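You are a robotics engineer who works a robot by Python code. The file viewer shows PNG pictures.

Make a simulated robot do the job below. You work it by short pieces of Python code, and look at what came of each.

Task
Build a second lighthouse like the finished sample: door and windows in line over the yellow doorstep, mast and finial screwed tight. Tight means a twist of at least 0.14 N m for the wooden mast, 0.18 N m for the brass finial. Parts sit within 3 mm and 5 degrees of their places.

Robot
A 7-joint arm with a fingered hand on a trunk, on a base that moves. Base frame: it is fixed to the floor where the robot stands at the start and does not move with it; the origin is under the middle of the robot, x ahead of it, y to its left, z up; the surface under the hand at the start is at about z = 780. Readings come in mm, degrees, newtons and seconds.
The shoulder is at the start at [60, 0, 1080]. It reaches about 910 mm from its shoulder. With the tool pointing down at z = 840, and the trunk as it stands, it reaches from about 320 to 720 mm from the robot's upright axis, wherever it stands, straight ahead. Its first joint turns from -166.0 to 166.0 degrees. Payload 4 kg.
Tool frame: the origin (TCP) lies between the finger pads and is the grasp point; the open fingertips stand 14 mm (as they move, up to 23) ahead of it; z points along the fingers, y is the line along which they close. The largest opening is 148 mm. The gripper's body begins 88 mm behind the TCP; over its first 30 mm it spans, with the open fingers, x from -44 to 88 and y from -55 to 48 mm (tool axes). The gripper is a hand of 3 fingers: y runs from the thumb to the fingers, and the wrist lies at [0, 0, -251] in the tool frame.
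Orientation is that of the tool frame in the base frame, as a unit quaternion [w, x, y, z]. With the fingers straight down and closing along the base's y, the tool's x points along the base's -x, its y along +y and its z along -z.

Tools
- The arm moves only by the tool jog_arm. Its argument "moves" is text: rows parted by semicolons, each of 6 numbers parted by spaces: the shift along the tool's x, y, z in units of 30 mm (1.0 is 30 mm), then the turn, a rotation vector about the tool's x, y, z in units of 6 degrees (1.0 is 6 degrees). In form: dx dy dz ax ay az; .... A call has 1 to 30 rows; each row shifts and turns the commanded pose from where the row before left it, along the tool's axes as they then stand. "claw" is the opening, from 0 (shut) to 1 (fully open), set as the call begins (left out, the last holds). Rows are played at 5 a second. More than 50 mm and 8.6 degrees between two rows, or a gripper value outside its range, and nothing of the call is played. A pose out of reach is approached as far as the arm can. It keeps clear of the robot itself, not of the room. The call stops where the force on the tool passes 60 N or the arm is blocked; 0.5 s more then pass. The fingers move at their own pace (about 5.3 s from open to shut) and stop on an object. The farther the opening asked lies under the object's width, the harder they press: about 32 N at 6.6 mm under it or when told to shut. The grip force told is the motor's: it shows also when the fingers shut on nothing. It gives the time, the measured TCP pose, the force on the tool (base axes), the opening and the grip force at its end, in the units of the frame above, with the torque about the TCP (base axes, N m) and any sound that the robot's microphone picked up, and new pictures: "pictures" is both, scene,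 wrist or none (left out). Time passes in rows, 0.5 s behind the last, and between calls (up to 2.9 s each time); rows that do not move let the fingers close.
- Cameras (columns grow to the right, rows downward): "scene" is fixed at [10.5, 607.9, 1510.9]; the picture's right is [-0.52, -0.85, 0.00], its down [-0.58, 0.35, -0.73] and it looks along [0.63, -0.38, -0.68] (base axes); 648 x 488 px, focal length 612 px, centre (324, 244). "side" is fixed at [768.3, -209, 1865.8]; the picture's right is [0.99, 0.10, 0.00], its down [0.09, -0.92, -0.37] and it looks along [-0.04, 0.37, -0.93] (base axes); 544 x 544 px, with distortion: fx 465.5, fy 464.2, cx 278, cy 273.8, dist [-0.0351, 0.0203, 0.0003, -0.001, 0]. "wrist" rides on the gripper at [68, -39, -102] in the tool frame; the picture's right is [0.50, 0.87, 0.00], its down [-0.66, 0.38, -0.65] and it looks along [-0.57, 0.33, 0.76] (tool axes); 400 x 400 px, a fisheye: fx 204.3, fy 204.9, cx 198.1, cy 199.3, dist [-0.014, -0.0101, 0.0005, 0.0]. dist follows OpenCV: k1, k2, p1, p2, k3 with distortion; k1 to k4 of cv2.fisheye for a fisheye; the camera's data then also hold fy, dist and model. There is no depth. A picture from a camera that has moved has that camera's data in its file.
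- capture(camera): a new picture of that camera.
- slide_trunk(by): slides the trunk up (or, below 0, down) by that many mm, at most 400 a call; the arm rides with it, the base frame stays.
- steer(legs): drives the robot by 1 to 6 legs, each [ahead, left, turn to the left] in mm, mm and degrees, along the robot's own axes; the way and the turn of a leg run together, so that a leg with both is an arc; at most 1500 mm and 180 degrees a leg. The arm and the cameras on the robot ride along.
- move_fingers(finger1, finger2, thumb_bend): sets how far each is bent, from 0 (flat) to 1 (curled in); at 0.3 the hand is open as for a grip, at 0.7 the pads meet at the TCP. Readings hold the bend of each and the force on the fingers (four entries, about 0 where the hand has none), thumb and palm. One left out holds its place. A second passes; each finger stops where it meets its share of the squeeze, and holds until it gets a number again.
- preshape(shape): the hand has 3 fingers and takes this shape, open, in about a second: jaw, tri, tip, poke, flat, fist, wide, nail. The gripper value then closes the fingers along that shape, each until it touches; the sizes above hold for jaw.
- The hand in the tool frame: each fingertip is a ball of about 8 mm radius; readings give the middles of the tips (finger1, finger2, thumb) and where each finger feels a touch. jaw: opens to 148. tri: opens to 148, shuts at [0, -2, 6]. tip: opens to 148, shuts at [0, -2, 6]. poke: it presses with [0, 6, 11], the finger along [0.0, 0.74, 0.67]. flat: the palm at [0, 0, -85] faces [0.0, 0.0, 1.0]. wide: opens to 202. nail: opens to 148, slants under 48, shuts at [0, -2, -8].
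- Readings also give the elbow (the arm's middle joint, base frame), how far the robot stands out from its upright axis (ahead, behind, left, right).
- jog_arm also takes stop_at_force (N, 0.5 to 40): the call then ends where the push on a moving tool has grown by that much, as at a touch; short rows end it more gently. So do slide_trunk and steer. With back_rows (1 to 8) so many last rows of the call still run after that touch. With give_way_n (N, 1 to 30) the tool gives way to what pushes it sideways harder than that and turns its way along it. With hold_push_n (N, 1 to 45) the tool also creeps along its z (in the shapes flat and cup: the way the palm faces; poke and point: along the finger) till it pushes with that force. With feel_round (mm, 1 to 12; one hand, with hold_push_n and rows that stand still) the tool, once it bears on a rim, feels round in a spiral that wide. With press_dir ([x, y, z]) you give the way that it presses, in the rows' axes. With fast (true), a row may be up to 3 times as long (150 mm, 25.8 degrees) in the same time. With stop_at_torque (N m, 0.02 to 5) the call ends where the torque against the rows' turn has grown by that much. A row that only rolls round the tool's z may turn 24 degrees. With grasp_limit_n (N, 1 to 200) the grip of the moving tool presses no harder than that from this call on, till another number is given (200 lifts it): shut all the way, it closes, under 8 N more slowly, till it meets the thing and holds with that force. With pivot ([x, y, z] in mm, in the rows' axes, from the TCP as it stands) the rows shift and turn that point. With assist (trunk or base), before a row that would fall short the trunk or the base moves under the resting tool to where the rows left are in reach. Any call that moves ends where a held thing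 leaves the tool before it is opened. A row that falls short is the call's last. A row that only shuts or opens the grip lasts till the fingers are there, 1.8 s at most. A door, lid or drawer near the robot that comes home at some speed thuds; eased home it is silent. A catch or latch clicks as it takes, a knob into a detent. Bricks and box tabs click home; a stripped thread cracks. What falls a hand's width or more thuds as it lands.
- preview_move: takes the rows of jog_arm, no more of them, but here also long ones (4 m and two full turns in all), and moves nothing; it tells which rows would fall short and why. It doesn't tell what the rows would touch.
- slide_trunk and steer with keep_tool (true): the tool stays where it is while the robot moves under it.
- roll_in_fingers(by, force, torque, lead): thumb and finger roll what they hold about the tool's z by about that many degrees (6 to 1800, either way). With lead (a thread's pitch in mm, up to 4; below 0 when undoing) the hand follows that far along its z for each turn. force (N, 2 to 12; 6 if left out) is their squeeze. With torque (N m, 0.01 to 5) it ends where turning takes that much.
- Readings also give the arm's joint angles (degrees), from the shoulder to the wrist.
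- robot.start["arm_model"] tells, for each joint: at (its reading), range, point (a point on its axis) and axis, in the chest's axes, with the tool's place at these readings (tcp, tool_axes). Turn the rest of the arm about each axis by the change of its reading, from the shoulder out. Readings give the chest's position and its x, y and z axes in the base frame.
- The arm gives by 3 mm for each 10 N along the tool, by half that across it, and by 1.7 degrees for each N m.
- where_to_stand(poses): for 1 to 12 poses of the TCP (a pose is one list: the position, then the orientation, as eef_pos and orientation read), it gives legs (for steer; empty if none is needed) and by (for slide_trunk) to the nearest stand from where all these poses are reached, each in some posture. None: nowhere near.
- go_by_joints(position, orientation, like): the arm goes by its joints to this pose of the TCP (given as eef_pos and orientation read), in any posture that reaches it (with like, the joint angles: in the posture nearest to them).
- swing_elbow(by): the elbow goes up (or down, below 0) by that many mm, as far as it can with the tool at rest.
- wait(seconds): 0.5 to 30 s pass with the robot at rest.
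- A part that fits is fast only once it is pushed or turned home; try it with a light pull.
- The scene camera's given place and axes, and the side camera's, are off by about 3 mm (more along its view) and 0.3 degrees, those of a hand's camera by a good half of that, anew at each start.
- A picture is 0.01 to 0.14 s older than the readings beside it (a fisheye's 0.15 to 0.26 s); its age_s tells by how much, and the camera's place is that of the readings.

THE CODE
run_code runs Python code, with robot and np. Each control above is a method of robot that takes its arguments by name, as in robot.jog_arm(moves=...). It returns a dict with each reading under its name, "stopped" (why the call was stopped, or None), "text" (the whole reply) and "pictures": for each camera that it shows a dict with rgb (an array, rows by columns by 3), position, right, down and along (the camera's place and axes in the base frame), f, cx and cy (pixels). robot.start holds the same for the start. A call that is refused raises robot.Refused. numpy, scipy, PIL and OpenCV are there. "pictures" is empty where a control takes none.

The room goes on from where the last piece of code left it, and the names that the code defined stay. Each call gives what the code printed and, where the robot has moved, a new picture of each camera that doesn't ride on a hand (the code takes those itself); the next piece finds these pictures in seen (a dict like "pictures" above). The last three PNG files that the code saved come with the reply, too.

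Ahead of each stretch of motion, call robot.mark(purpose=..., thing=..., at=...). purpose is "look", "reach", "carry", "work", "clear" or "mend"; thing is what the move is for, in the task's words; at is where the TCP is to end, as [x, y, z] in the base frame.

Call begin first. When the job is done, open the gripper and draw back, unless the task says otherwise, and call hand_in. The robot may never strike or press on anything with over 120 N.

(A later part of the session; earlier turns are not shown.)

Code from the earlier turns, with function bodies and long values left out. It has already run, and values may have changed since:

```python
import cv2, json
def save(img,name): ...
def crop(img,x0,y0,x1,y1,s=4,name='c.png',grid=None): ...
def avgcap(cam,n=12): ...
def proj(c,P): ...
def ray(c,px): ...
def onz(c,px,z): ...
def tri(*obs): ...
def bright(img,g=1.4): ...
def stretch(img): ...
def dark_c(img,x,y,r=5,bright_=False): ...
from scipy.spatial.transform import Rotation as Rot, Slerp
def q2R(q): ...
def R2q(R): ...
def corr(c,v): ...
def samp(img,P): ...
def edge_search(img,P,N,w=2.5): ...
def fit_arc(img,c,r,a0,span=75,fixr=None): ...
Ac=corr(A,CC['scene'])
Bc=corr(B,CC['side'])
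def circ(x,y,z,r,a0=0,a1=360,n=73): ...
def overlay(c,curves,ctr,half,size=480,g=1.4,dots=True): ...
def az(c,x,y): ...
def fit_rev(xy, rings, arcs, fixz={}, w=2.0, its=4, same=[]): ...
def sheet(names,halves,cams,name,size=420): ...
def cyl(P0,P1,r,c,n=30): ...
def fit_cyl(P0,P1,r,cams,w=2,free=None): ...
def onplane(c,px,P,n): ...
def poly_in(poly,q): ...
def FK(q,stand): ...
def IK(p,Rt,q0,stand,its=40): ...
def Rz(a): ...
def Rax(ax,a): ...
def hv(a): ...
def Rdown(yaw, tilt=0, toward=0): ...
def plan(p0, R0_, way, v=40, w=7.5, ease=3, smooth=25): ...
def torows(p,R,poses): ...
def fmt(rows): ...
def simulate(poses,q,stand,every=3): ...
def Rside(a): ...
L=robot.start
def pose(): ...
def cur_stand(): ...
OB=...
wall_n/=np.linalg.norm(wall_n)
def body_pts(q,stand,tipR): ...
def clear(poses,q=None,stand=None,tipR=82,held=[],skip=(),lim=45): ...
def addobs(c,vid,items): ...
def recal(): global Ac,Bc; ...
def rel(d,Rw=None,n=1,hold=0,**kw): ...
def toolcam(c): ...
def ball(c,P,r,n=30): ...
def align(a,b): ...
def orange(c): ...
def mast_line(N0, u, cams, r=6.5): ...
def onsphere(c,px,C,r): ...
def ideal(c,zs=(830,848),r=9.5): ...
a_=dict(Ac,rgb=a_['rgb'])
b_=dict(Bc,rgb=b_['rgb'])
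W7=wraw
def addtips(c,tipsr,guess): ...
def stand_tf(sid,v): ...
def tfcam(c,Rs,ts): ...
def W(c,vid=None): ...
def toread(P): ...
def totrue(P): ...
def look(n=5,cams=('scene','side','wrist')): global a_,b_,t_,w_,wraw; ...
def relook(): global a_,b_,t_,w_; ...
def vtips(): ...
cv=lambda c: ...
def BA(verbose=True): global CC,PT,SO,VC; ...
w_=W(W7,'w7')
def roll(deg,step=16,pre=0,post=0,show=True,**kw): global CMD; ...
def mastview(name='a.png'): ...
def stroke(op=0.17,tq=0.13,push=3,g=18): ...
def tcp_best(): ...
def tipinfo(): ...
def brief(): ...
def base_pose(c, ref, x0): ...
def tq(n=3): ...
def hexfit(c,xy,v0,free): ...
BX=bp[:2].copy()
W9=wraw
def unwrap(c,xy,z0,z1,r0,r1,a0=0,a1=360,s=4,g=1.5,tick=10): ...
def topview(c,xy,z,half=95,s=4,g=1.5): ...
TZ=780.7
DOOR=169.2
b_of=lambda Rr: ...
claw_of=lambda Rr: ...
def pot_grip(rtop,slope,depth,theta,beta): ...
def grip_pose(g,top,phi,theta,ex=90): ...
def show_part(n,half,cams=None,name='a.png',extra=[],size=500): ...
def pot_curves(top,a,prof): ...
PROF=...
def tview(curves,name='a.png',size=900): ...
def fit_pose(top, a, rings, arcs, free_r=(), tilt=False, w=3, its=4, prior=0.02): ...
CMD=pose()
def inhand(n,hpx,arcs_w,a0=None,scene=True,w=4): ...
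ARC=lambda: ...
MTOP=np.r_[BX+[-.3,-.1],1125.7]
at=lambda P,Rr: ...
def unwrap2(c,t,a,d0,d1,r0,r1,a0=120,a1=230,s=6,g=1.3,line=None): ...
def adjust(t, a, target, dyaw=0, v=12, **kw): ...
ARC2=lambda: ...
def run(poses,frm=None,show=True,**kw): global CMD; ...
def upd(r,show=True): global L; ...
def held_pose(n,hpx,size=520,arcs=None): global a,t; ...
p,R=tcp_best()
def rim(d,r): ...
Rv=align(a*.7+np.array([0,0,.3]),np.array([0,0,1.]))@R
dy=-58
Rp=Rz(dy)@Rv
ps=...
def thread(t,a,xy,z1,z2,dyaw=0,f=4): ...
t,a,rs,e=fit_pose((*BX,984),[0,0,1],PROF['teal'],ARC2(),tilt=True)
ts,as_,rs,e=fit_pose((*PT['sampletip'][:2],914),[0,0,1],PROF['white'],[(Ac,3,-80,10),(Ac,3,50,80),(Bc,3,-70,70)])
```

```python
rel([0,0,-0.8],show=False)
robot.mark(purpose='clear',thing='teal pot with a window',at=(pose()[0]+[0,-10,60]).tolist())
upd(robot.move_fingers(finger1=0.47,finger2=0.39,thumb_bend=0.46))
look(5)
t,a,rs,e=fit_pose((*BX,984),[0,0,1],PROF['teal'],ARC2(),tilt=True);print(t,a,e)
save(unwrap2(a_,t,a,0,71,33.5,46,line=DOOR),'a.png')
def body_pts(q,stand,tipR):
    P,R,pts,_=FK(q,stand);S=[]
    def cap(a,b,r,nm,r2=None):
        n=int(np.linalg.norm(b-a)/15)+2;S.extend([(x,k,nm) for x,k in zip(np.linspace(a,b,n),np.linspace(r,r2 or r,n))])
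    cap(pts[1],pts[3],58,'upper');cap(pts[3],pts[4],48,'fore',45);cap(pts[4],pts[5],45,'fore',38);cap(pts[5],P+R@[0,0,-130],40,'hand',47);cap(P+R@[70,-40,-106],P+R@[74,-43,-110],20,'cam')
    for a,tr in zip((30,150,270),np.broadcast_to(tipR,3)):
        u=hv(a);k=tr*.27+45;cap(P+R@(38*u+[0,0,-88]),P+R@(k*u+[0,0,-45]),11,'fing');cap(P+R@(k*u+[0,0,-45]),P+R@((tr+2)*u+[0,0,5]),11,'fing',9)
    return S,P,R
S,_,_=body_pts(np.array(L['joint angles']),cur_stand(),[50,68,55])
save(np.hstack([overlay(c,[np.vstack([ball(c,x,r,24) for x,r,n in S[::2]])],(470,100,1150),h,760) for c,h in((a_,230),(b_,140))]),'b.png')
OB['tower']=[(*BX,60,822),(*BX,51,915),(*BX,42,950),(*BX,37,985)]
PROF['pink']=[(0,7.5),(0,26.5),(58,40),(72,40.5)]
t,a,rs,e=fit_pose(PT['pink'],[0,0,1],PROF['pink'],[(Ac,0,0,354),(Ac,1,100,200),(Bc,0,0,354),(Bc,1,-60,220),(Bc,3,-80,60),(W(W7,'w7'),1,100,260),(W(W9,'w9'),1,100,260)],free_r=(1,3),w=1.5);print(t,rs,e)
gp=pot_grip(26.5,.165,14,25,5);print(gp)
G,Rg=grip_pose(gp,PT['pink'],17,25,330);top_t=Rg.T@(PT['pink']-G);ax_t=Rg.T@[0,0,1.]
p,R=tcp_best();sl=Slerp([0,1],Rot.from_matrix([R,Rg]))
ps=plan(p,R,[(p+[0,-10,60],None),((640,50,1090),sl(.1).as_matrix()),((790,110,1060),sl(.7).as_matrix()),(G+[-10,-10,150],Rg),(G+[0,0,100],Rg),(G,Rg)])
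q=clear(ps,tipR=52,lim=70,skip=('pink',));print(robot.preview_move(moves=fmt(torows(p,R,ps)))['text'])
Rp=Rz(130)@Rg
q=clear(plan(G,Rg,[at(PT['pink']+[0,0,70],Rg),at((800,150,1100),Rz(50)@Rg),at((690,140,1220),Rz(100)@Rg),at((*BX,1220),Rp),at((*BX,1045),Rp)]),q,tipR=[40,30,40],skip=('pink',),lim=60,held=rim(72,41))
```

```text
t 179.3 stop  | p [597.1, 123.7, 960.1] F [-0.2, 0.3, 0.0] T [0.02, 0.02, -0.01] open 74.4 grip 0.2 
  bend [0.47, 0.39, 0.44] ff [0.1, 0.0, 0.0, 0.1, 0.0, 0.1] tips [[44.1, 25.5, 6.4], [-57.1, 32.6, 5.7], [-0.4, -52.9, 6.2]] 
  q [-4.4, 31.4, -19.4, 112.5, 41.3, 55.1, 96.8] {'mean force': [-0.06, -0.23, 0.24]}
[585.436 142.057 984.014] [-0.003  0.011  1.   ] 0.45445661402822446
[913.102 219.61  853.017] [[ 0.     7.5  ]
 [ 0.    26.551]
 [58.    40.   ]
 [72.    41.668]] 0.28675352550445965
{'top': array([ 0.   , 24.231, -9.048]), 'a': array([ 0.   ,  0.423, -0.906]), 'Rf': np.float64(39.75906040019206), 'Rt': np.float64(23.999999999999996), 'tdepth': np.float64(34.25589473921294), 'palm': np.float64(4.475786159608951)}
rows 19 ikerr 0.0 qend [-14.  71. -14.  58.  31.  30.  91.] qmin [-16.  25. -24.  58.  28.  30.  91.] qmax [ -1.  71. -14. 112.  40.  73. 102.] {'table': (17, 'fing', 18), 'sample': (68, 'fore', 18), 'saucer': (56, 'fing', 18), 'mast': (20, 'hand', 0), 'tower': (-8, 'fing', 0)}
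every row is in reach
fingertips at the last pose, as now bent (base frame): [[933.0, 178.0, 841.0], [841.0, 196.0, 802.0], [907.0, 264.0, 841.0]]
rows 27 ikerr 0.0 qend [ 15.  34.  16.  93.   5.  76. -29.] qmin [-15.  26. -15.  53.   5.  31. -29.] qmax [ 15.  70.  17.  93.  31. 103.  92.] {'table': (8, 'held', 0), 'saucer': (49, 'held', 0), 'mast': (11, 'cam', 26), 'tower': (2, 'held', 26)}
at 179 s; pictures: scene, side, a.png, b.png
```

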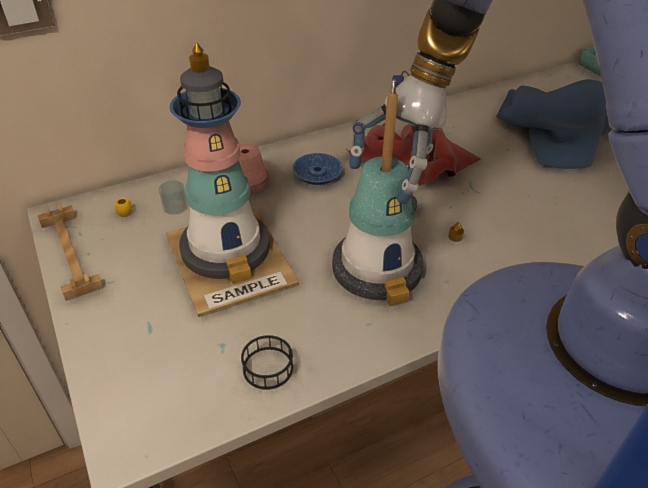

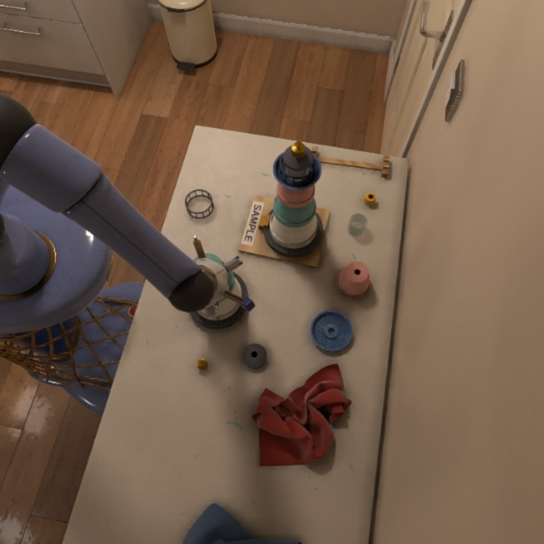

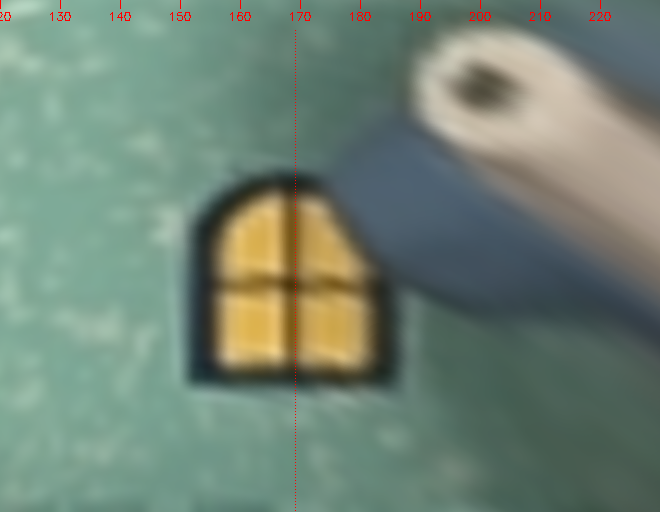

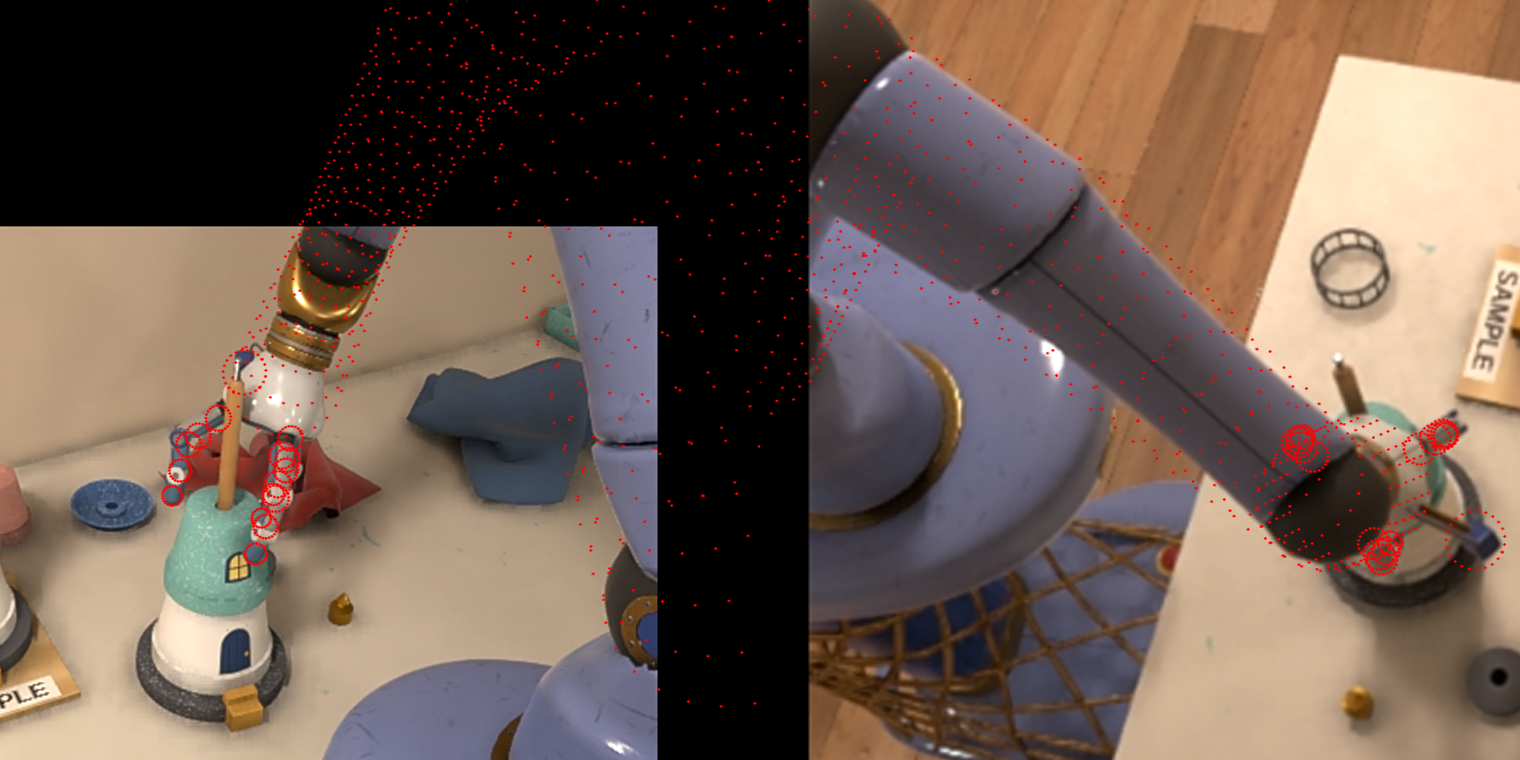

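```python
def clear(poses,q=None,stand=None,tipR=82,held=[],skip=(),lim=45):
    global BEST
    q=np.array(L['joint angles']) if q is None else q;stand=stand or cur_stand();best={};emax=0;Q=[]
    for i,(p,R) in enumerate(poses):
        q,e=IK(p,R,q,stand);emax=max(emax,e);Q.append(q);S,P,R=body_pts(q,stand,tipR)
        S+=[(P+R@np.array(x,float),r,'held') for x,r in held]
        X=np.array([s[0] for s in S]);rr=np.array([s[1] for s in S]);nm=np.array([s[2] for s in S])
        D={'wall':(X-[1051.4,607,0])@wall_n-rr,'table':X[:,2]-rr-TZ}
        for n,cs in OB.items():
            if n in skip: continue
            D[n]=np.min([np.hypot(np.maximum(np.hypot(X[:,0]-x,X[:,1]-y)-r,0),np.maximum(X[:,2]-z,0))-rr for x,y,r,z in cs],0)
        for n,d in D.items():
            for k in set(nm):
                v=d[nm==k].min();key=n+'/'+k
                if key not in best or v<best[key][0]: best[key]=(round(float(v)),i)
    Q=np.array(Q);BEST=best
    print('rows',len(poses),'ikerr %.1f'%emax,'qend',np.round(q),'qmin',np.round(Q.min(0)),'qmax',np.round(Q.max(0)),{n:b for n,b in best.items() if b[0]<lim})
    return q
p1=p+[0,-10,60]
ps=plan(p1,R,[((640,50,1090),sl(.1).as_matrix()),((790,110,1060),sl(.7).as_matrix()),(G+[-5,-5,140],Rg),(G+[0,0,100],Rg)])
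clear(ps+plan(G+[0,0,100],Rg,[(G,Rg)]),tipR=50,lim=90,skip=('pink',))
if BEST['mast/fore'][0]>35:
    run(plan(p,R,[(p1,None)],v=30,ease=2),frm=(p,R),show=False)
    robot.mark(purpose='reach',thing='pink pot with a window',at=G.tolist())
    run(ps,frm=CMD,claw=claw_of(gp['Rf']+6),grasp_limit_n=24)
    look();p,R=tcp_best();pcam=w_['position']-R@t_['position'];print(p,pcam)
    t,a,rs,e=fit_pose(PT['pink'],[0,0,1],PROF['pink'],[(Ac,0,0,354),(Bc,0,0,354),(w_,0,0,354),(w_,1,0,354)]);print(t,e)
    save(np.hstack([overlay(c,pot_curves(t,a,PROF['pink']),t-[0,0,25],h,620) for c,h in((w_,60),)]),'b.png')
    save(unwrap2(w_,t,a,0,58,27,37,-60,150,5),'a.png')
```

```text
rows 21 ikerr 0.0 qend [-14.  71. -14.  58.  31.  30.  91.] qmin [-16.  25. -25.  58.  29.  30.  91.] qmax [ -1.  71. -14. 108.  36.  74. 102.] {'wall/fing': (75, 20), 'wall/cam': (75, 14), 'table/fing': (18, 20), 'sample/fing': (84, 20), 'sample/fore': (67, 20), 'sample/hand': (68, 20), 'saucer/fing': (57, 20), 'glass/fing': (75, 20), 'mast/upper': (66, 20), 'mast/fing': (20, 0), 'mast/fore': (36, 20), 'mast/hand': (37, 0), 'tower/fing': (38, 0)}
t 184.0 stop  | p [895.6, 213.3, 934.7] F [0.0, 0.7, 0.2] T [0.01, -0.01, -0.02] open 76.0 grip 0.1 
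  bend [0.5, 0.5, 0.49] ff [0.0, 0.0, 0.0, 0.1, 0.0, 0.0] tips [[40.0, 23.8, 5.9], [-40.4, 23.1, 6.5], [0.0, -46.3, 5.7]] 
  q [-15.5, 60.0, -16.5, 60.8, 28.4, 37.8, 93.8] {}
  err [ 0.09  -0.949  0.543] [-0.163 -0.046  0.023]
[895.835 213.266 935.106] [896.048 213.238 935.515]
[913.562 220.205 852.9  ] 0.3008245568818066
at 184 s; pictures: scene, side, b.png, a.png
```

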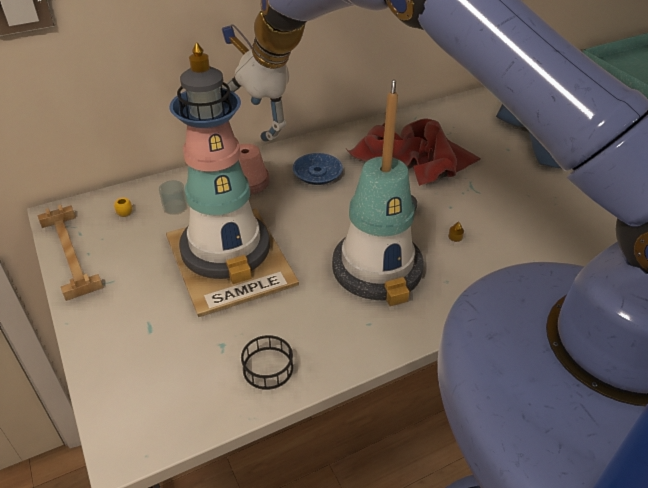

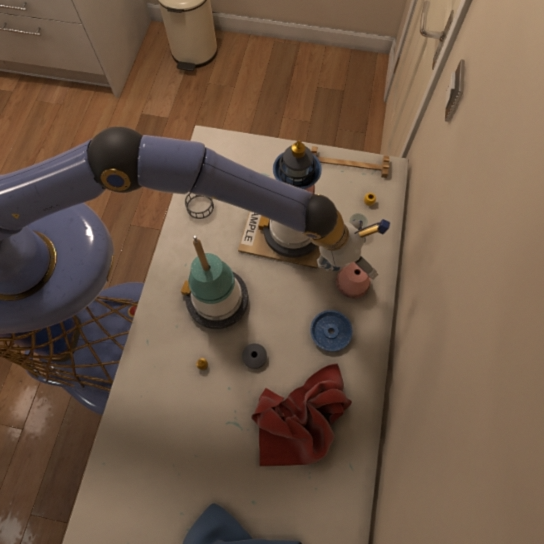

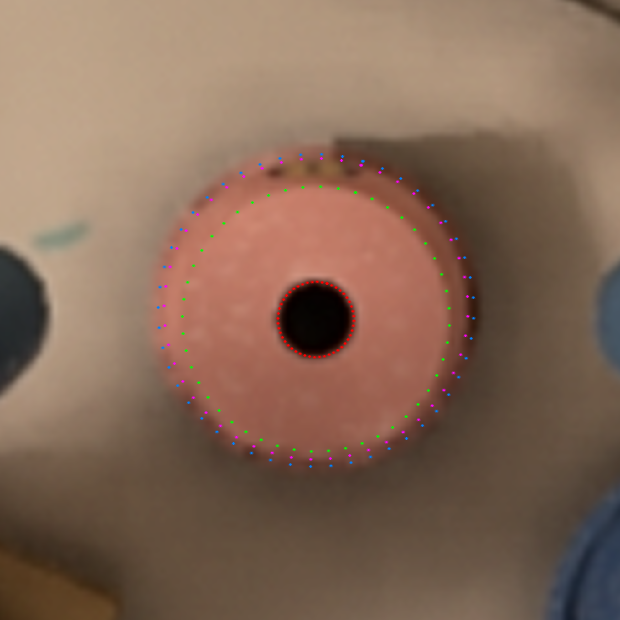

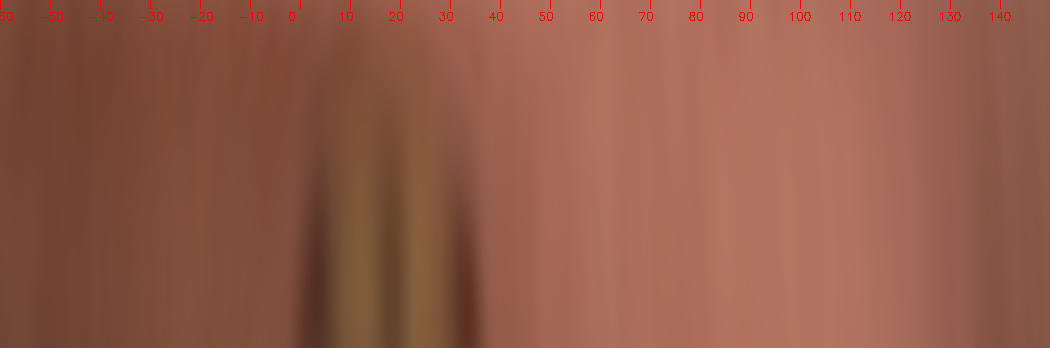

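```python
p,R=CMD;ps=plan(p,R,[(p+[.15,1.7,-40],R),(p+[.15,1.7,-101],R)],v=25,ease=2,smooth=5)
clear(ps,tipR=46,lim=70,skip=('pink',))
if BEST['mast/fore'][0]>28:
    run(ps,frm=CMD)
    look(3,('wrist',));tview(pot_curves(top_t,ax_t,PROF['pink']),'a.png')
    hp=dark_c(t_['rgb'],*proj(t_,top_t)[0],20);off=onplane(t_,hp,top_t,ax_t)-top_t;print(R@off)
    if max(L['finger forces'])<1 and np.linalg.norm(off)<1.8:
        upd(robot.move_fingers(finger1=b_of(gp['Rf']-9),finger2=b_of(gp['Rt']+13),thumb_bend=b_of(gp['Rf']+1)))
        look(3,('wrist',));tview(pot_curves(top_t,ax_t,PROF['pink']),'b.png')
```

```text
rows 7 ikerr 0.0 qend [-14.  71. -13.  57.  30.  30.  92.] qmin [-15.  61. -16.  57.  29.  30.  92.] qmax [-14.  71. -13.  60.  30.  37.  94.] {'table/fing': (19, 6), 'sample/fore': (66, 6), 'sample/hand': (66, 6), 'saucer/fing': (59, 6), 'mast/upper': (65, 6), 'mast/fore': (36, 6)}
t 185.8 stop  | p [896.0, 214.0, 832.6] F [0.0, 0.2, -0.5] T [0.01, -0.01, 0.01] open 76.0 grip 0.2 
  bend [0.5, 0.5, 0.49] ff [0.0, 0.0, 0.0, 0.0, 0.0, 0.0] tips [[40.0, 23.8, 5.9], [-40.4, 23.1, 6.5], [0.0, -46.3, 5.7]] 
  q [-14.0, 70.6, -13.4, 57.9, 30.4, 29.7, 91.3] {}
  err [ 0.34  -1.949 -0.557] [-0.163 -0.046  0.023]
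[-1.335 -0.075 -0.   ]
t 186.9 stop  | p [896.7, 215.1, 835.8] F [1.1, 1.4, 3.7] T [-0.13, -0.12, 0.01] open 54.8 grip 8.2 
  bend [0.54, 0.54, 0.51] ff [8.1, 0.1, 0.0, 0.0, 7.8, 0.0] tips [[29.7, 19.7, 7.3], [-32.4, 18.4, 5.7], [0.6, -42.2, 6.2]] 
  q [-14.1, 70.5, -13.5, 58.1, 30.4, 29.5, 91.3] {'mean force': [0.9, -0.49, 1.66], 'touch': [[25.5, 15.2, 8.0], None, [1.2, -37.3, 6.6]]}
at 187 s; pictures: scene, side, a.png, b.png
```

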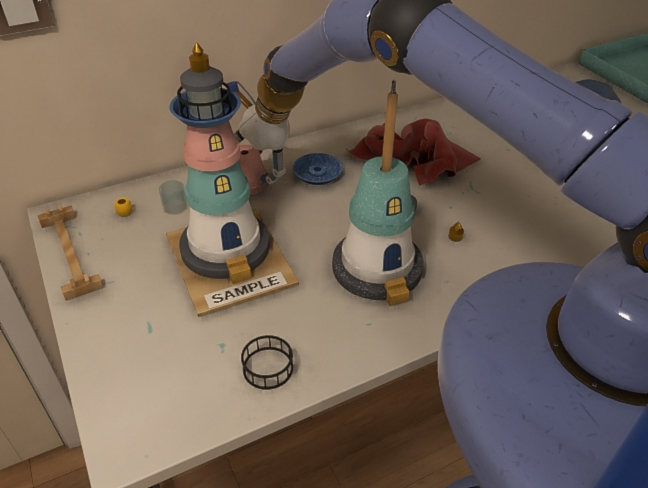

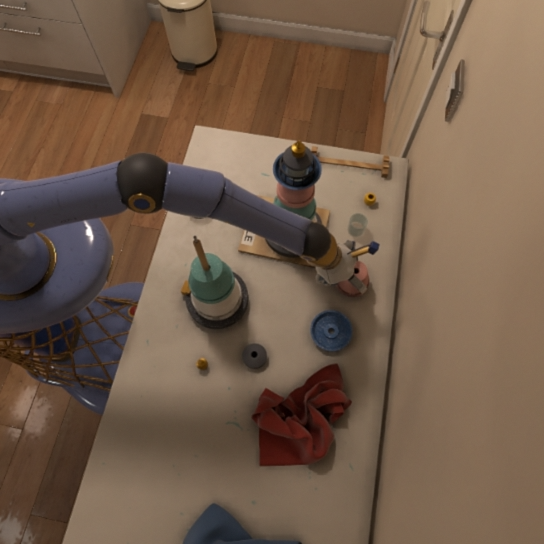

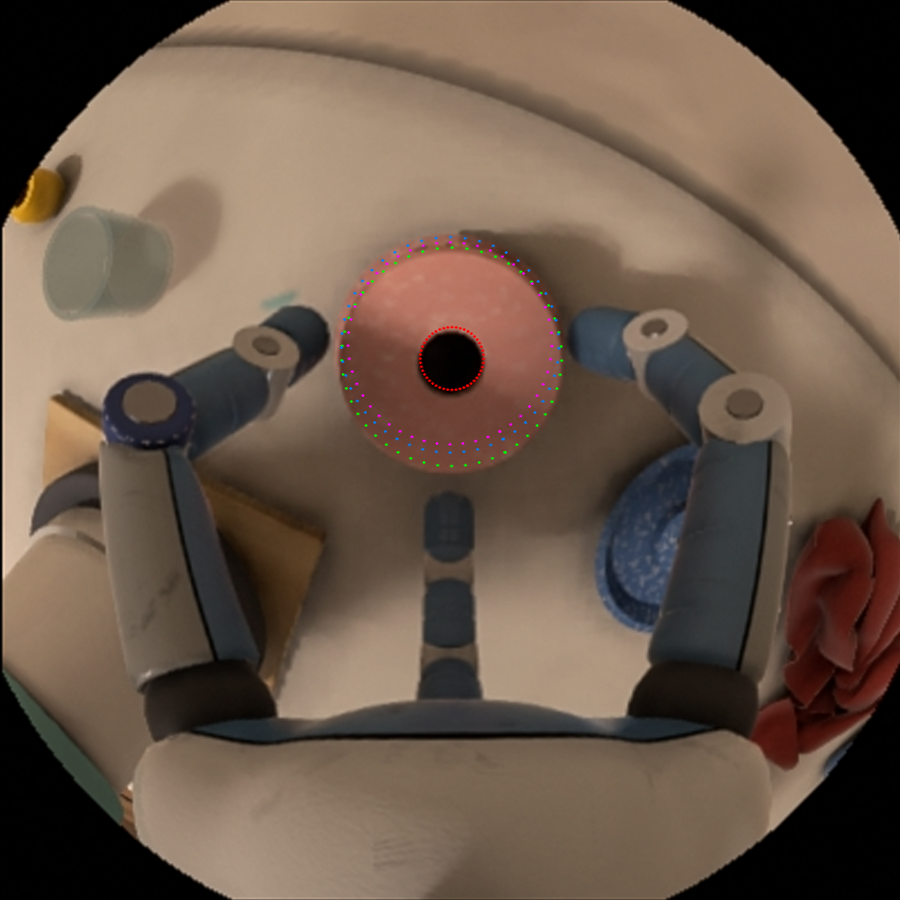

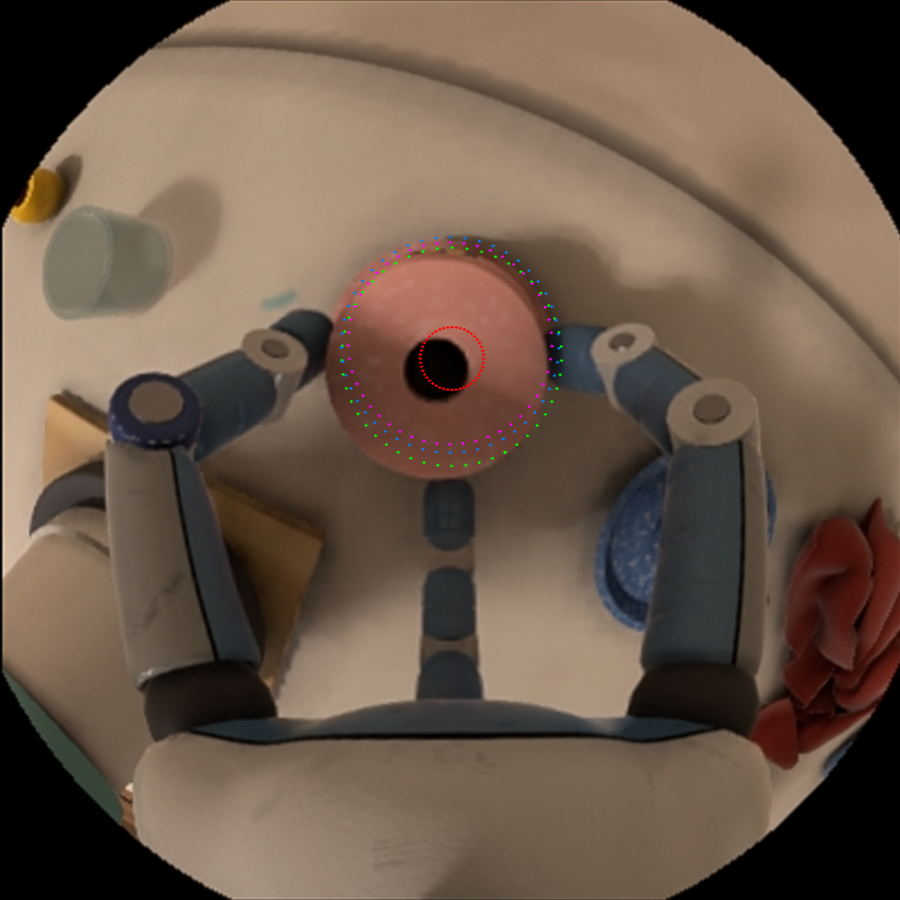

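```python
Rp=Rz(150)@Rg
robot.mark(purpose='carry',thing='pink pot with a window',at=at((*BX,1045),Rp)[0].tolist())
tprev=t_
p,R=CMD;run(plan(p,R,[(p+[0,0,25],R)],v=10,ease=2)+[(p+[0,0,25],R)]*2,frm=CMD)
look(4);save(np.hstack([crop(bright(c['rgb'],1.3),80,50,320,300,3,None,20) for c in(tprev,t_)]),'a.png')
PROF['pink']=[(0,7.5),(0,26.5),(58,41),(72,41.6)]
p,R=tcp_best();hp=dark_c(t_['rgb'],194,163,24);print(hp);t0=w_['position']+R@(onplane(t_,hp,top_t,ax_t)-t_['position'])
t,a,rs,e=fit_pose(t0,[0,0,1],PROF['pink'],[(w_,0,0,354),(w_,1,0,354),(b_,3,-60,60),(a_,3,10,80)],tilt=True);print(t,a,e)
save(np.hstack([overlay(c,pot_curves(t,a,PROF['pink']),t-[0,0,30],h,520) for c,h in((a_,40),(b_,35),(w_,75))]),'b.png')
```

```text
t 188.4 stop  | p [896.3, 216.3, 858.2] F [-1.5, -0.6, -1.9] T [0.0, 0.01, 0.01] open 54.5 grip 7.5 
  bend [0.54, 0.54, 0.52] ff [7.0, 0.0, 0.0, 0.1, 6.9, 0.1] tips [[28.9, 22.8, 7.7], [-32.4, 18.4, 5.7], [0.2, -39.9, 5.1]] 
  q [-14.5, 67.7, -14.1, 59.4, 30.0, 31.4, 91.9] {'mean force': [0.13, -0.08, -1.76], 'touch': [[24.9, 18.7, 7.7], None, [0.8, -34.5, 6.1]]}
  err [0.64  0.351 0.043] [-0.14  -0.036 -0.088]
[199.869 169.526]
[907.812 219.01  878.125] [-0.024 -0.112  0.993] 0.5998671090345944
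at 188 s; pictures: scene, side, a.png, b.png
```

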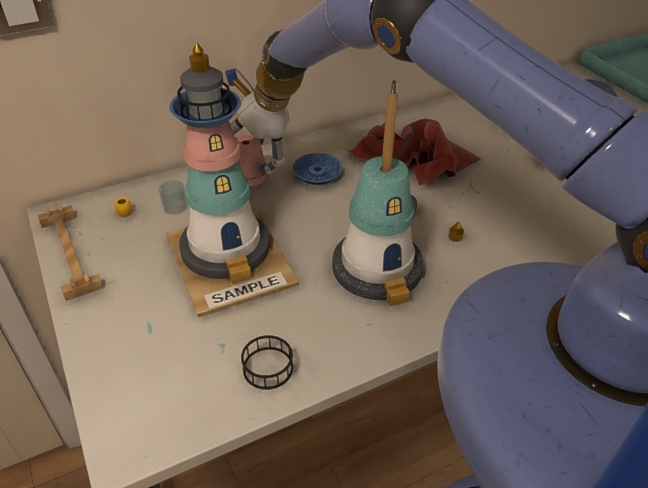

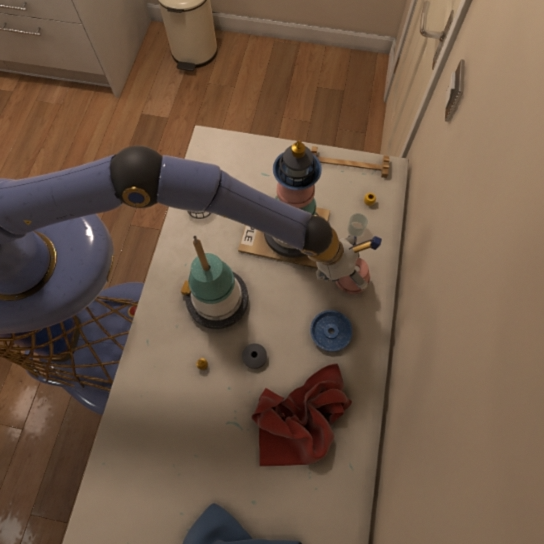

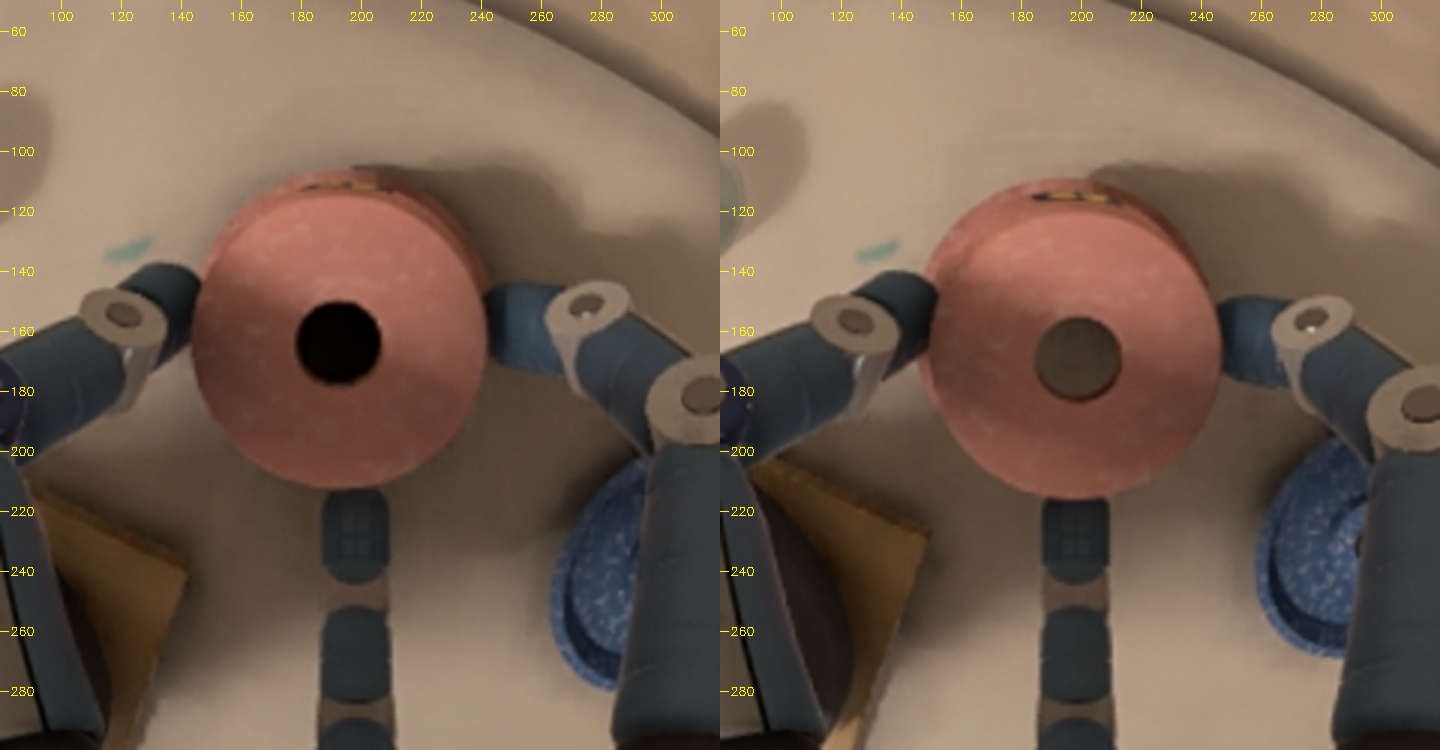

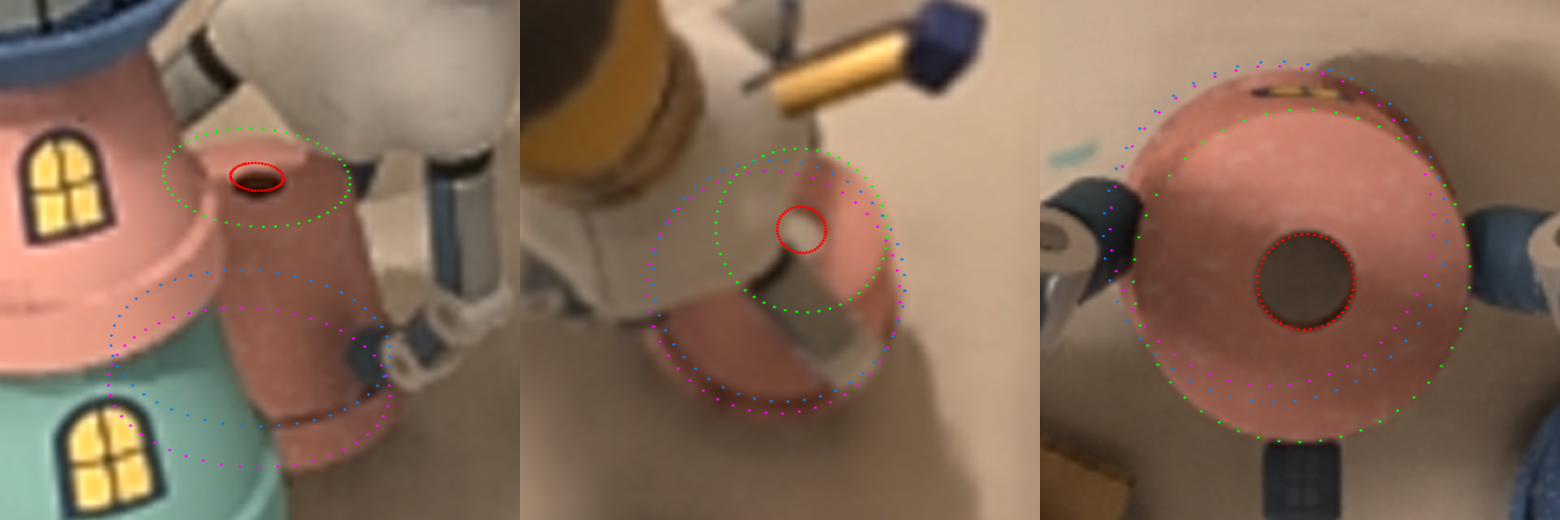

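```python
tprev=t_
upd(robot.move_fingers(finger1=0.59,thumb_bend=0.53))
look(4);save(np.hstack([crop(bright(c['rgb'],1.3),80,50,320,300,3,None,20) for c in(tprev,t_)]),'a.png')
p,R=tcp_best();hp=dark_c(t_['rgb'],*hp,24);print(hp);t0=w_['position']+R@(onplane(t_,hp,top_t,ax_t)-t_['position'])
t,a,rs,e=fit_pose(t0,[-.02,-.05,1],PROF['pink'],[(w_,0,0,354),(w_,1,0,354),(b_,3,-60,20),(a_,3,10,80),(a_,0,0,354)],tilt=True);print(t,a,e)
save(np.hstack([overlay(c,pot_curves(t,a,PROF['pink']),t-[0,0,30],h,520) for c,h in((a_,40),(b_,35),(w_,75))]),'b.png')
```

```text
t 189.7 stop  | p [896.3, 216.2, 858.1] F [0.4, 0.1, -1.4] T [-0.01, 0.03, -0.03] open 54.5 grip 6.1 
  bend [0.56, 0.54, 0.5] ff [6.0, 0.0, 0.0, 0.0, 6.2, 0.0] tips [[28.6, 17.9, 7.1], [-32.4, 18.4, 5.7], [0.7, -44.7, 6.4]] 
  q [-14.5, 67.7, -14.1, 59.3, 30.0, 31.4, 91.9] {'mean force': [0.11, 0.03, -1.68], 'touch': [[24.5, 13.4, 7.6], None, [0.9, -40.7, 7.3]]}
[201.334 167.989]
[908.944 218.347 876.98 ] [-0.038 -0.097  0.995] 0.548794040079299
at 190 s; pictures: scene, side, a.png, b.png
```

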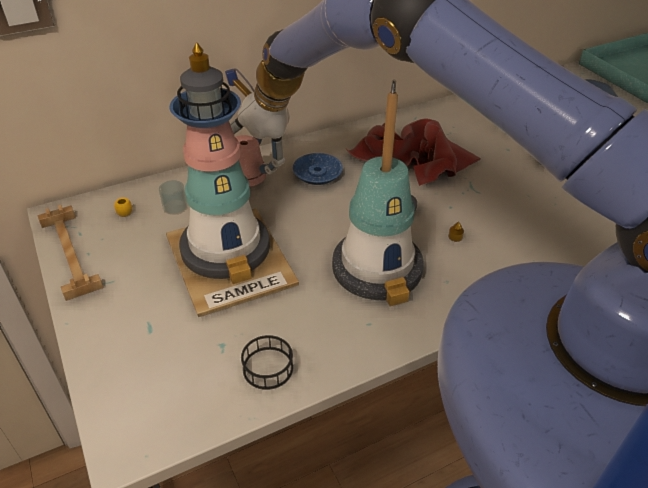

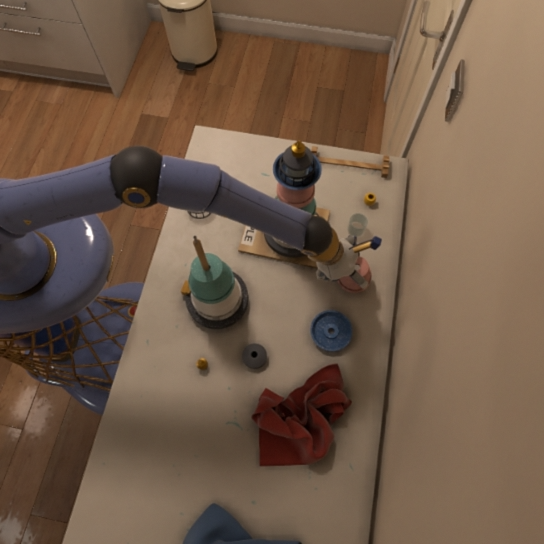

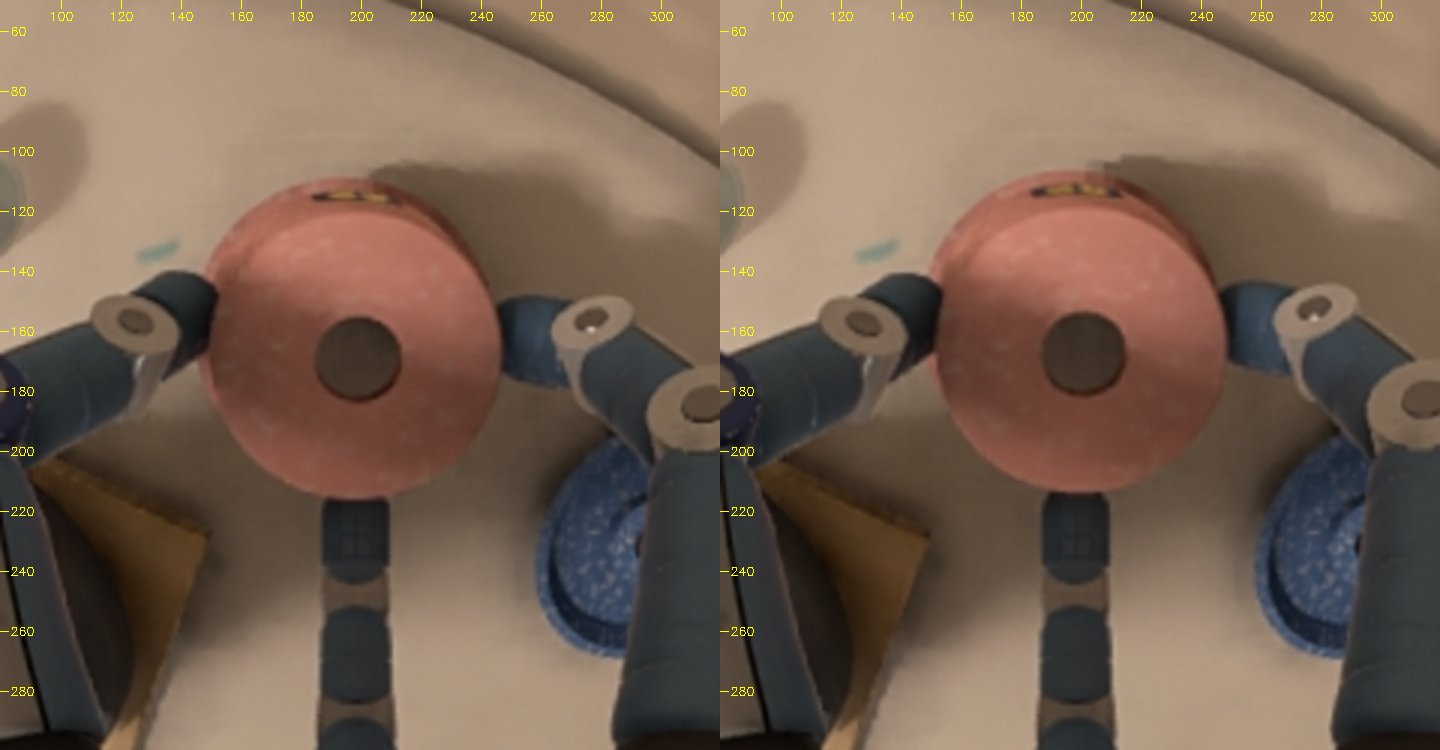

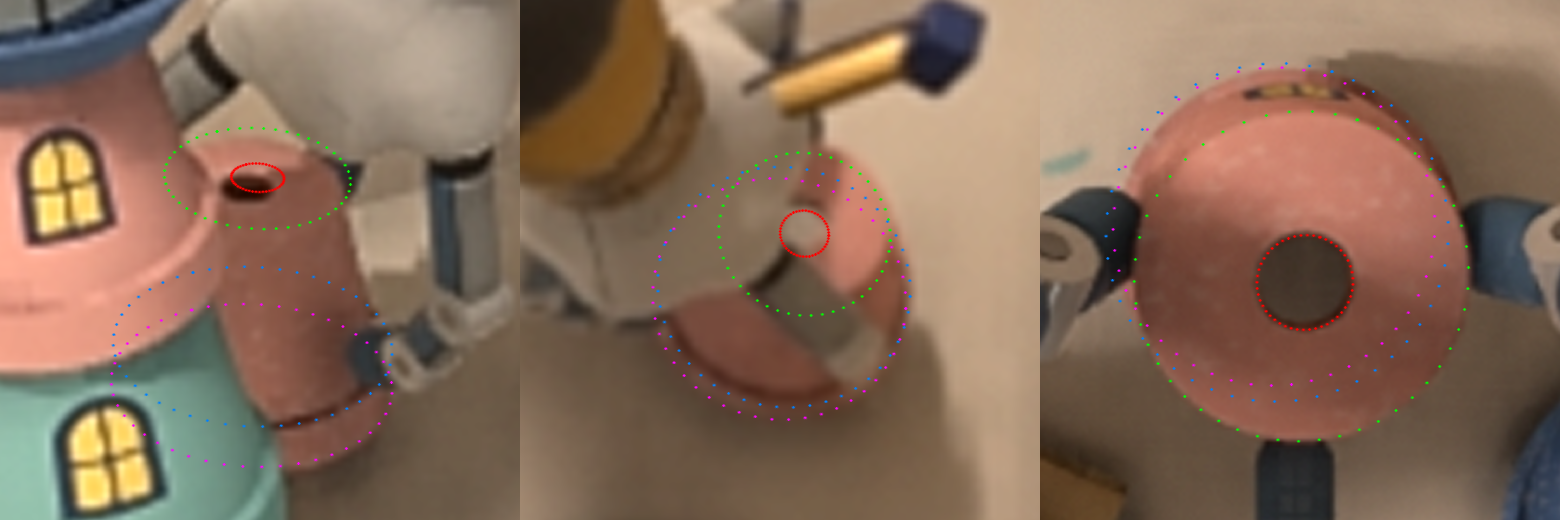

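```python
look()
save(np.hstack([cv2.resize(bright(a_['rgb']),None,fx=1.4,fy=1.4)[:680],cv2.resize(bright(b_['rgb']),(680,680))]),'a.png')
p,R=tcp_best();t0=p+R@top_t;print(t0,R@ax_t)
hp=dark_c(w_['rgb'],201,168,14);ha=dark_c(a_['rgb'],*proj(a_,t0)[0],7);th,e=tri((w_,hp),(a_,ha));print(th,e,hp)
t,a,rs,e=fit_pose(th,[0,0,1],PROF['pink'],[(w_,0,0,354),(w_,1,0,354),(w_,3,-35,35)],tilt=True,w=4);print(t,a,e)
save(np.hstack([overlay(c,pot_curves(t,a,PROF['pink']),t-[0,0,30],h,520) for c,h in((a_,60),(b_,45),(w_,105))]),'b.png')
```

```text
[913.491 221.159 876.911] [-0.001  0.003  1.   ]
[907.08  217.917 875.08 ] [array([-6.65, -4.76]), array([ 2.34, -0.58])] [207.358 175.935]
[909.17  218.523 876.8  ] [ 0.02  -0.056  0.998] 0.4769786376512207
at 190 s; pictures: a.png, b.png
```

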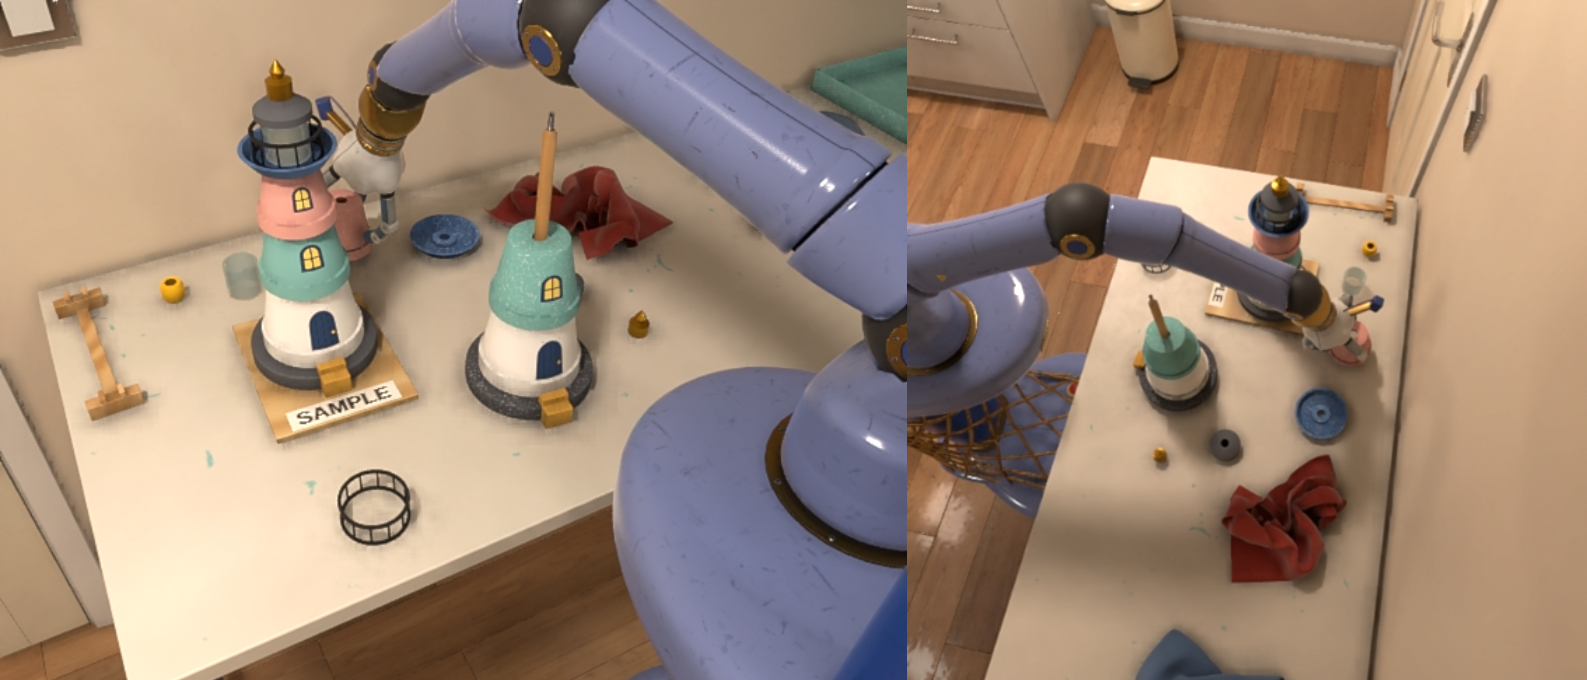

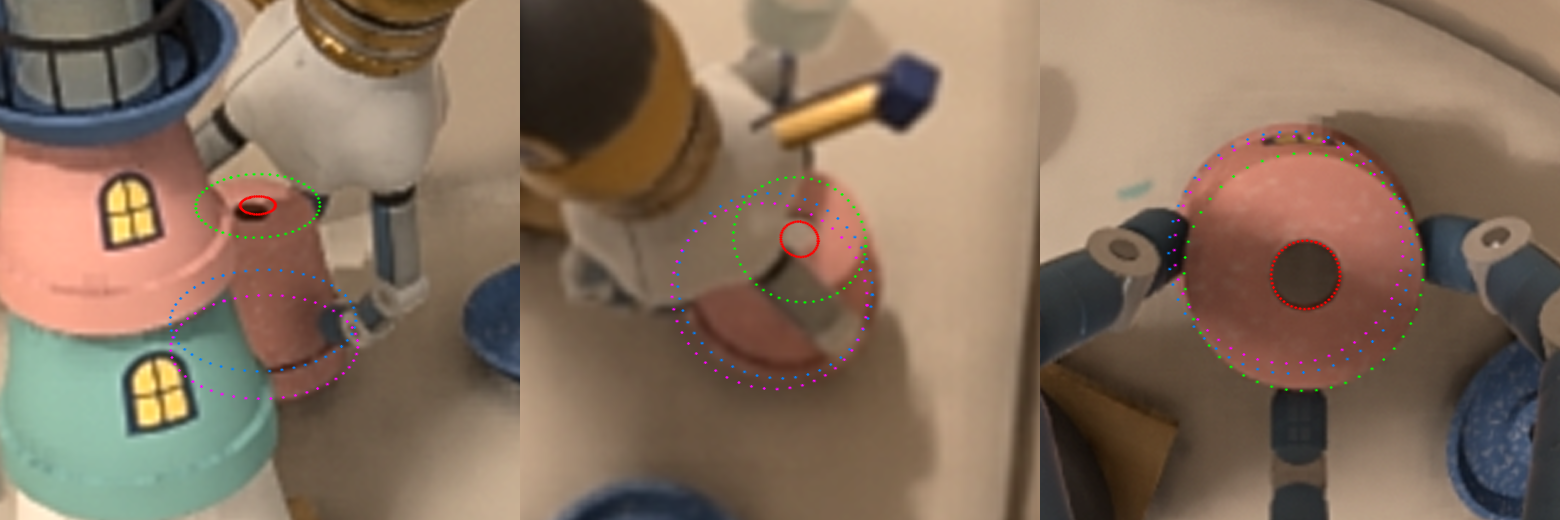

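```python
arcs=[(w_,0,0,354),(w_,1,0,354),(a_,0,0,354),(a_,3,10,70),(b_,3,-40,90)]
t,a,rs,e=fit_pose([908.5,218.3,875],[-0.03,0,1],PROF['pink'],arcs,tilt=True,w=4);print(t,a,e)
t,a,rs,e=fit_pose(t,a,PROF['pink'],arcs,tilt=True,w=3);print(t,a,e)
save(np.hstack([overlay(c,pot_curves(t,a,PROF['pink']),t-[0,0,30],h,520) for c,h in((a_,60),(b_,45),(w_,105))]),'b.png')
p,R=tcp_best();top_t=R.T@(t-p);ax_t=R.T@a;print(top_t,ax_t)
OB.pop('pink',None)
Rv=align(a,np.array([0,0,1.]))@CMD[1]
Rp=Rz(151)@Rv
way=[at(t+[0,0,70],Rv),at((800,150,1100),Rz(50)@Rv),at((690,140,1225),Rz(105)@Rv),at((*BX,1225),Rp)]
ps=plan(*CMD,way,v=25,w=6.5,ease=4)
clear(ps,tipR=40,held=rim(72,42)+rim(0,27))
print(robot.preview_move(moves=fmt(torows(*CMD,ps)[:30]))['text'])
```

```text
[909.181 218.604 876.216] [ 0.036 -0.014  0.999] 0.5894257930840304
[909.153 218.633 876.229] [ 0.035 -0.017  0.999] 0.615491888144733
[ 17.477  -8.759 -10.493] [ 0.403 -0.198 -0.893]
rows 31 ikerr 0.0 qend [ 13.  29.  22.  69.  -0. 109. -40.] qmin [-16.  29. -16.  51.  -0.  32. -40.] qmax [ 14.  67.  22.  74.  30. 109.  93.] {'table/held': (25, 0), 'mast/held': (25, 25)}
every row is in reach
fingertips at the last pose, as now bent (base frame): [[588.0, 170.0, 1209.0], [629.0, 130.0, 1185.0], [567.0, 104.0, 1211.0]]
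at 190 s; pictures: scene, side, b.png
```

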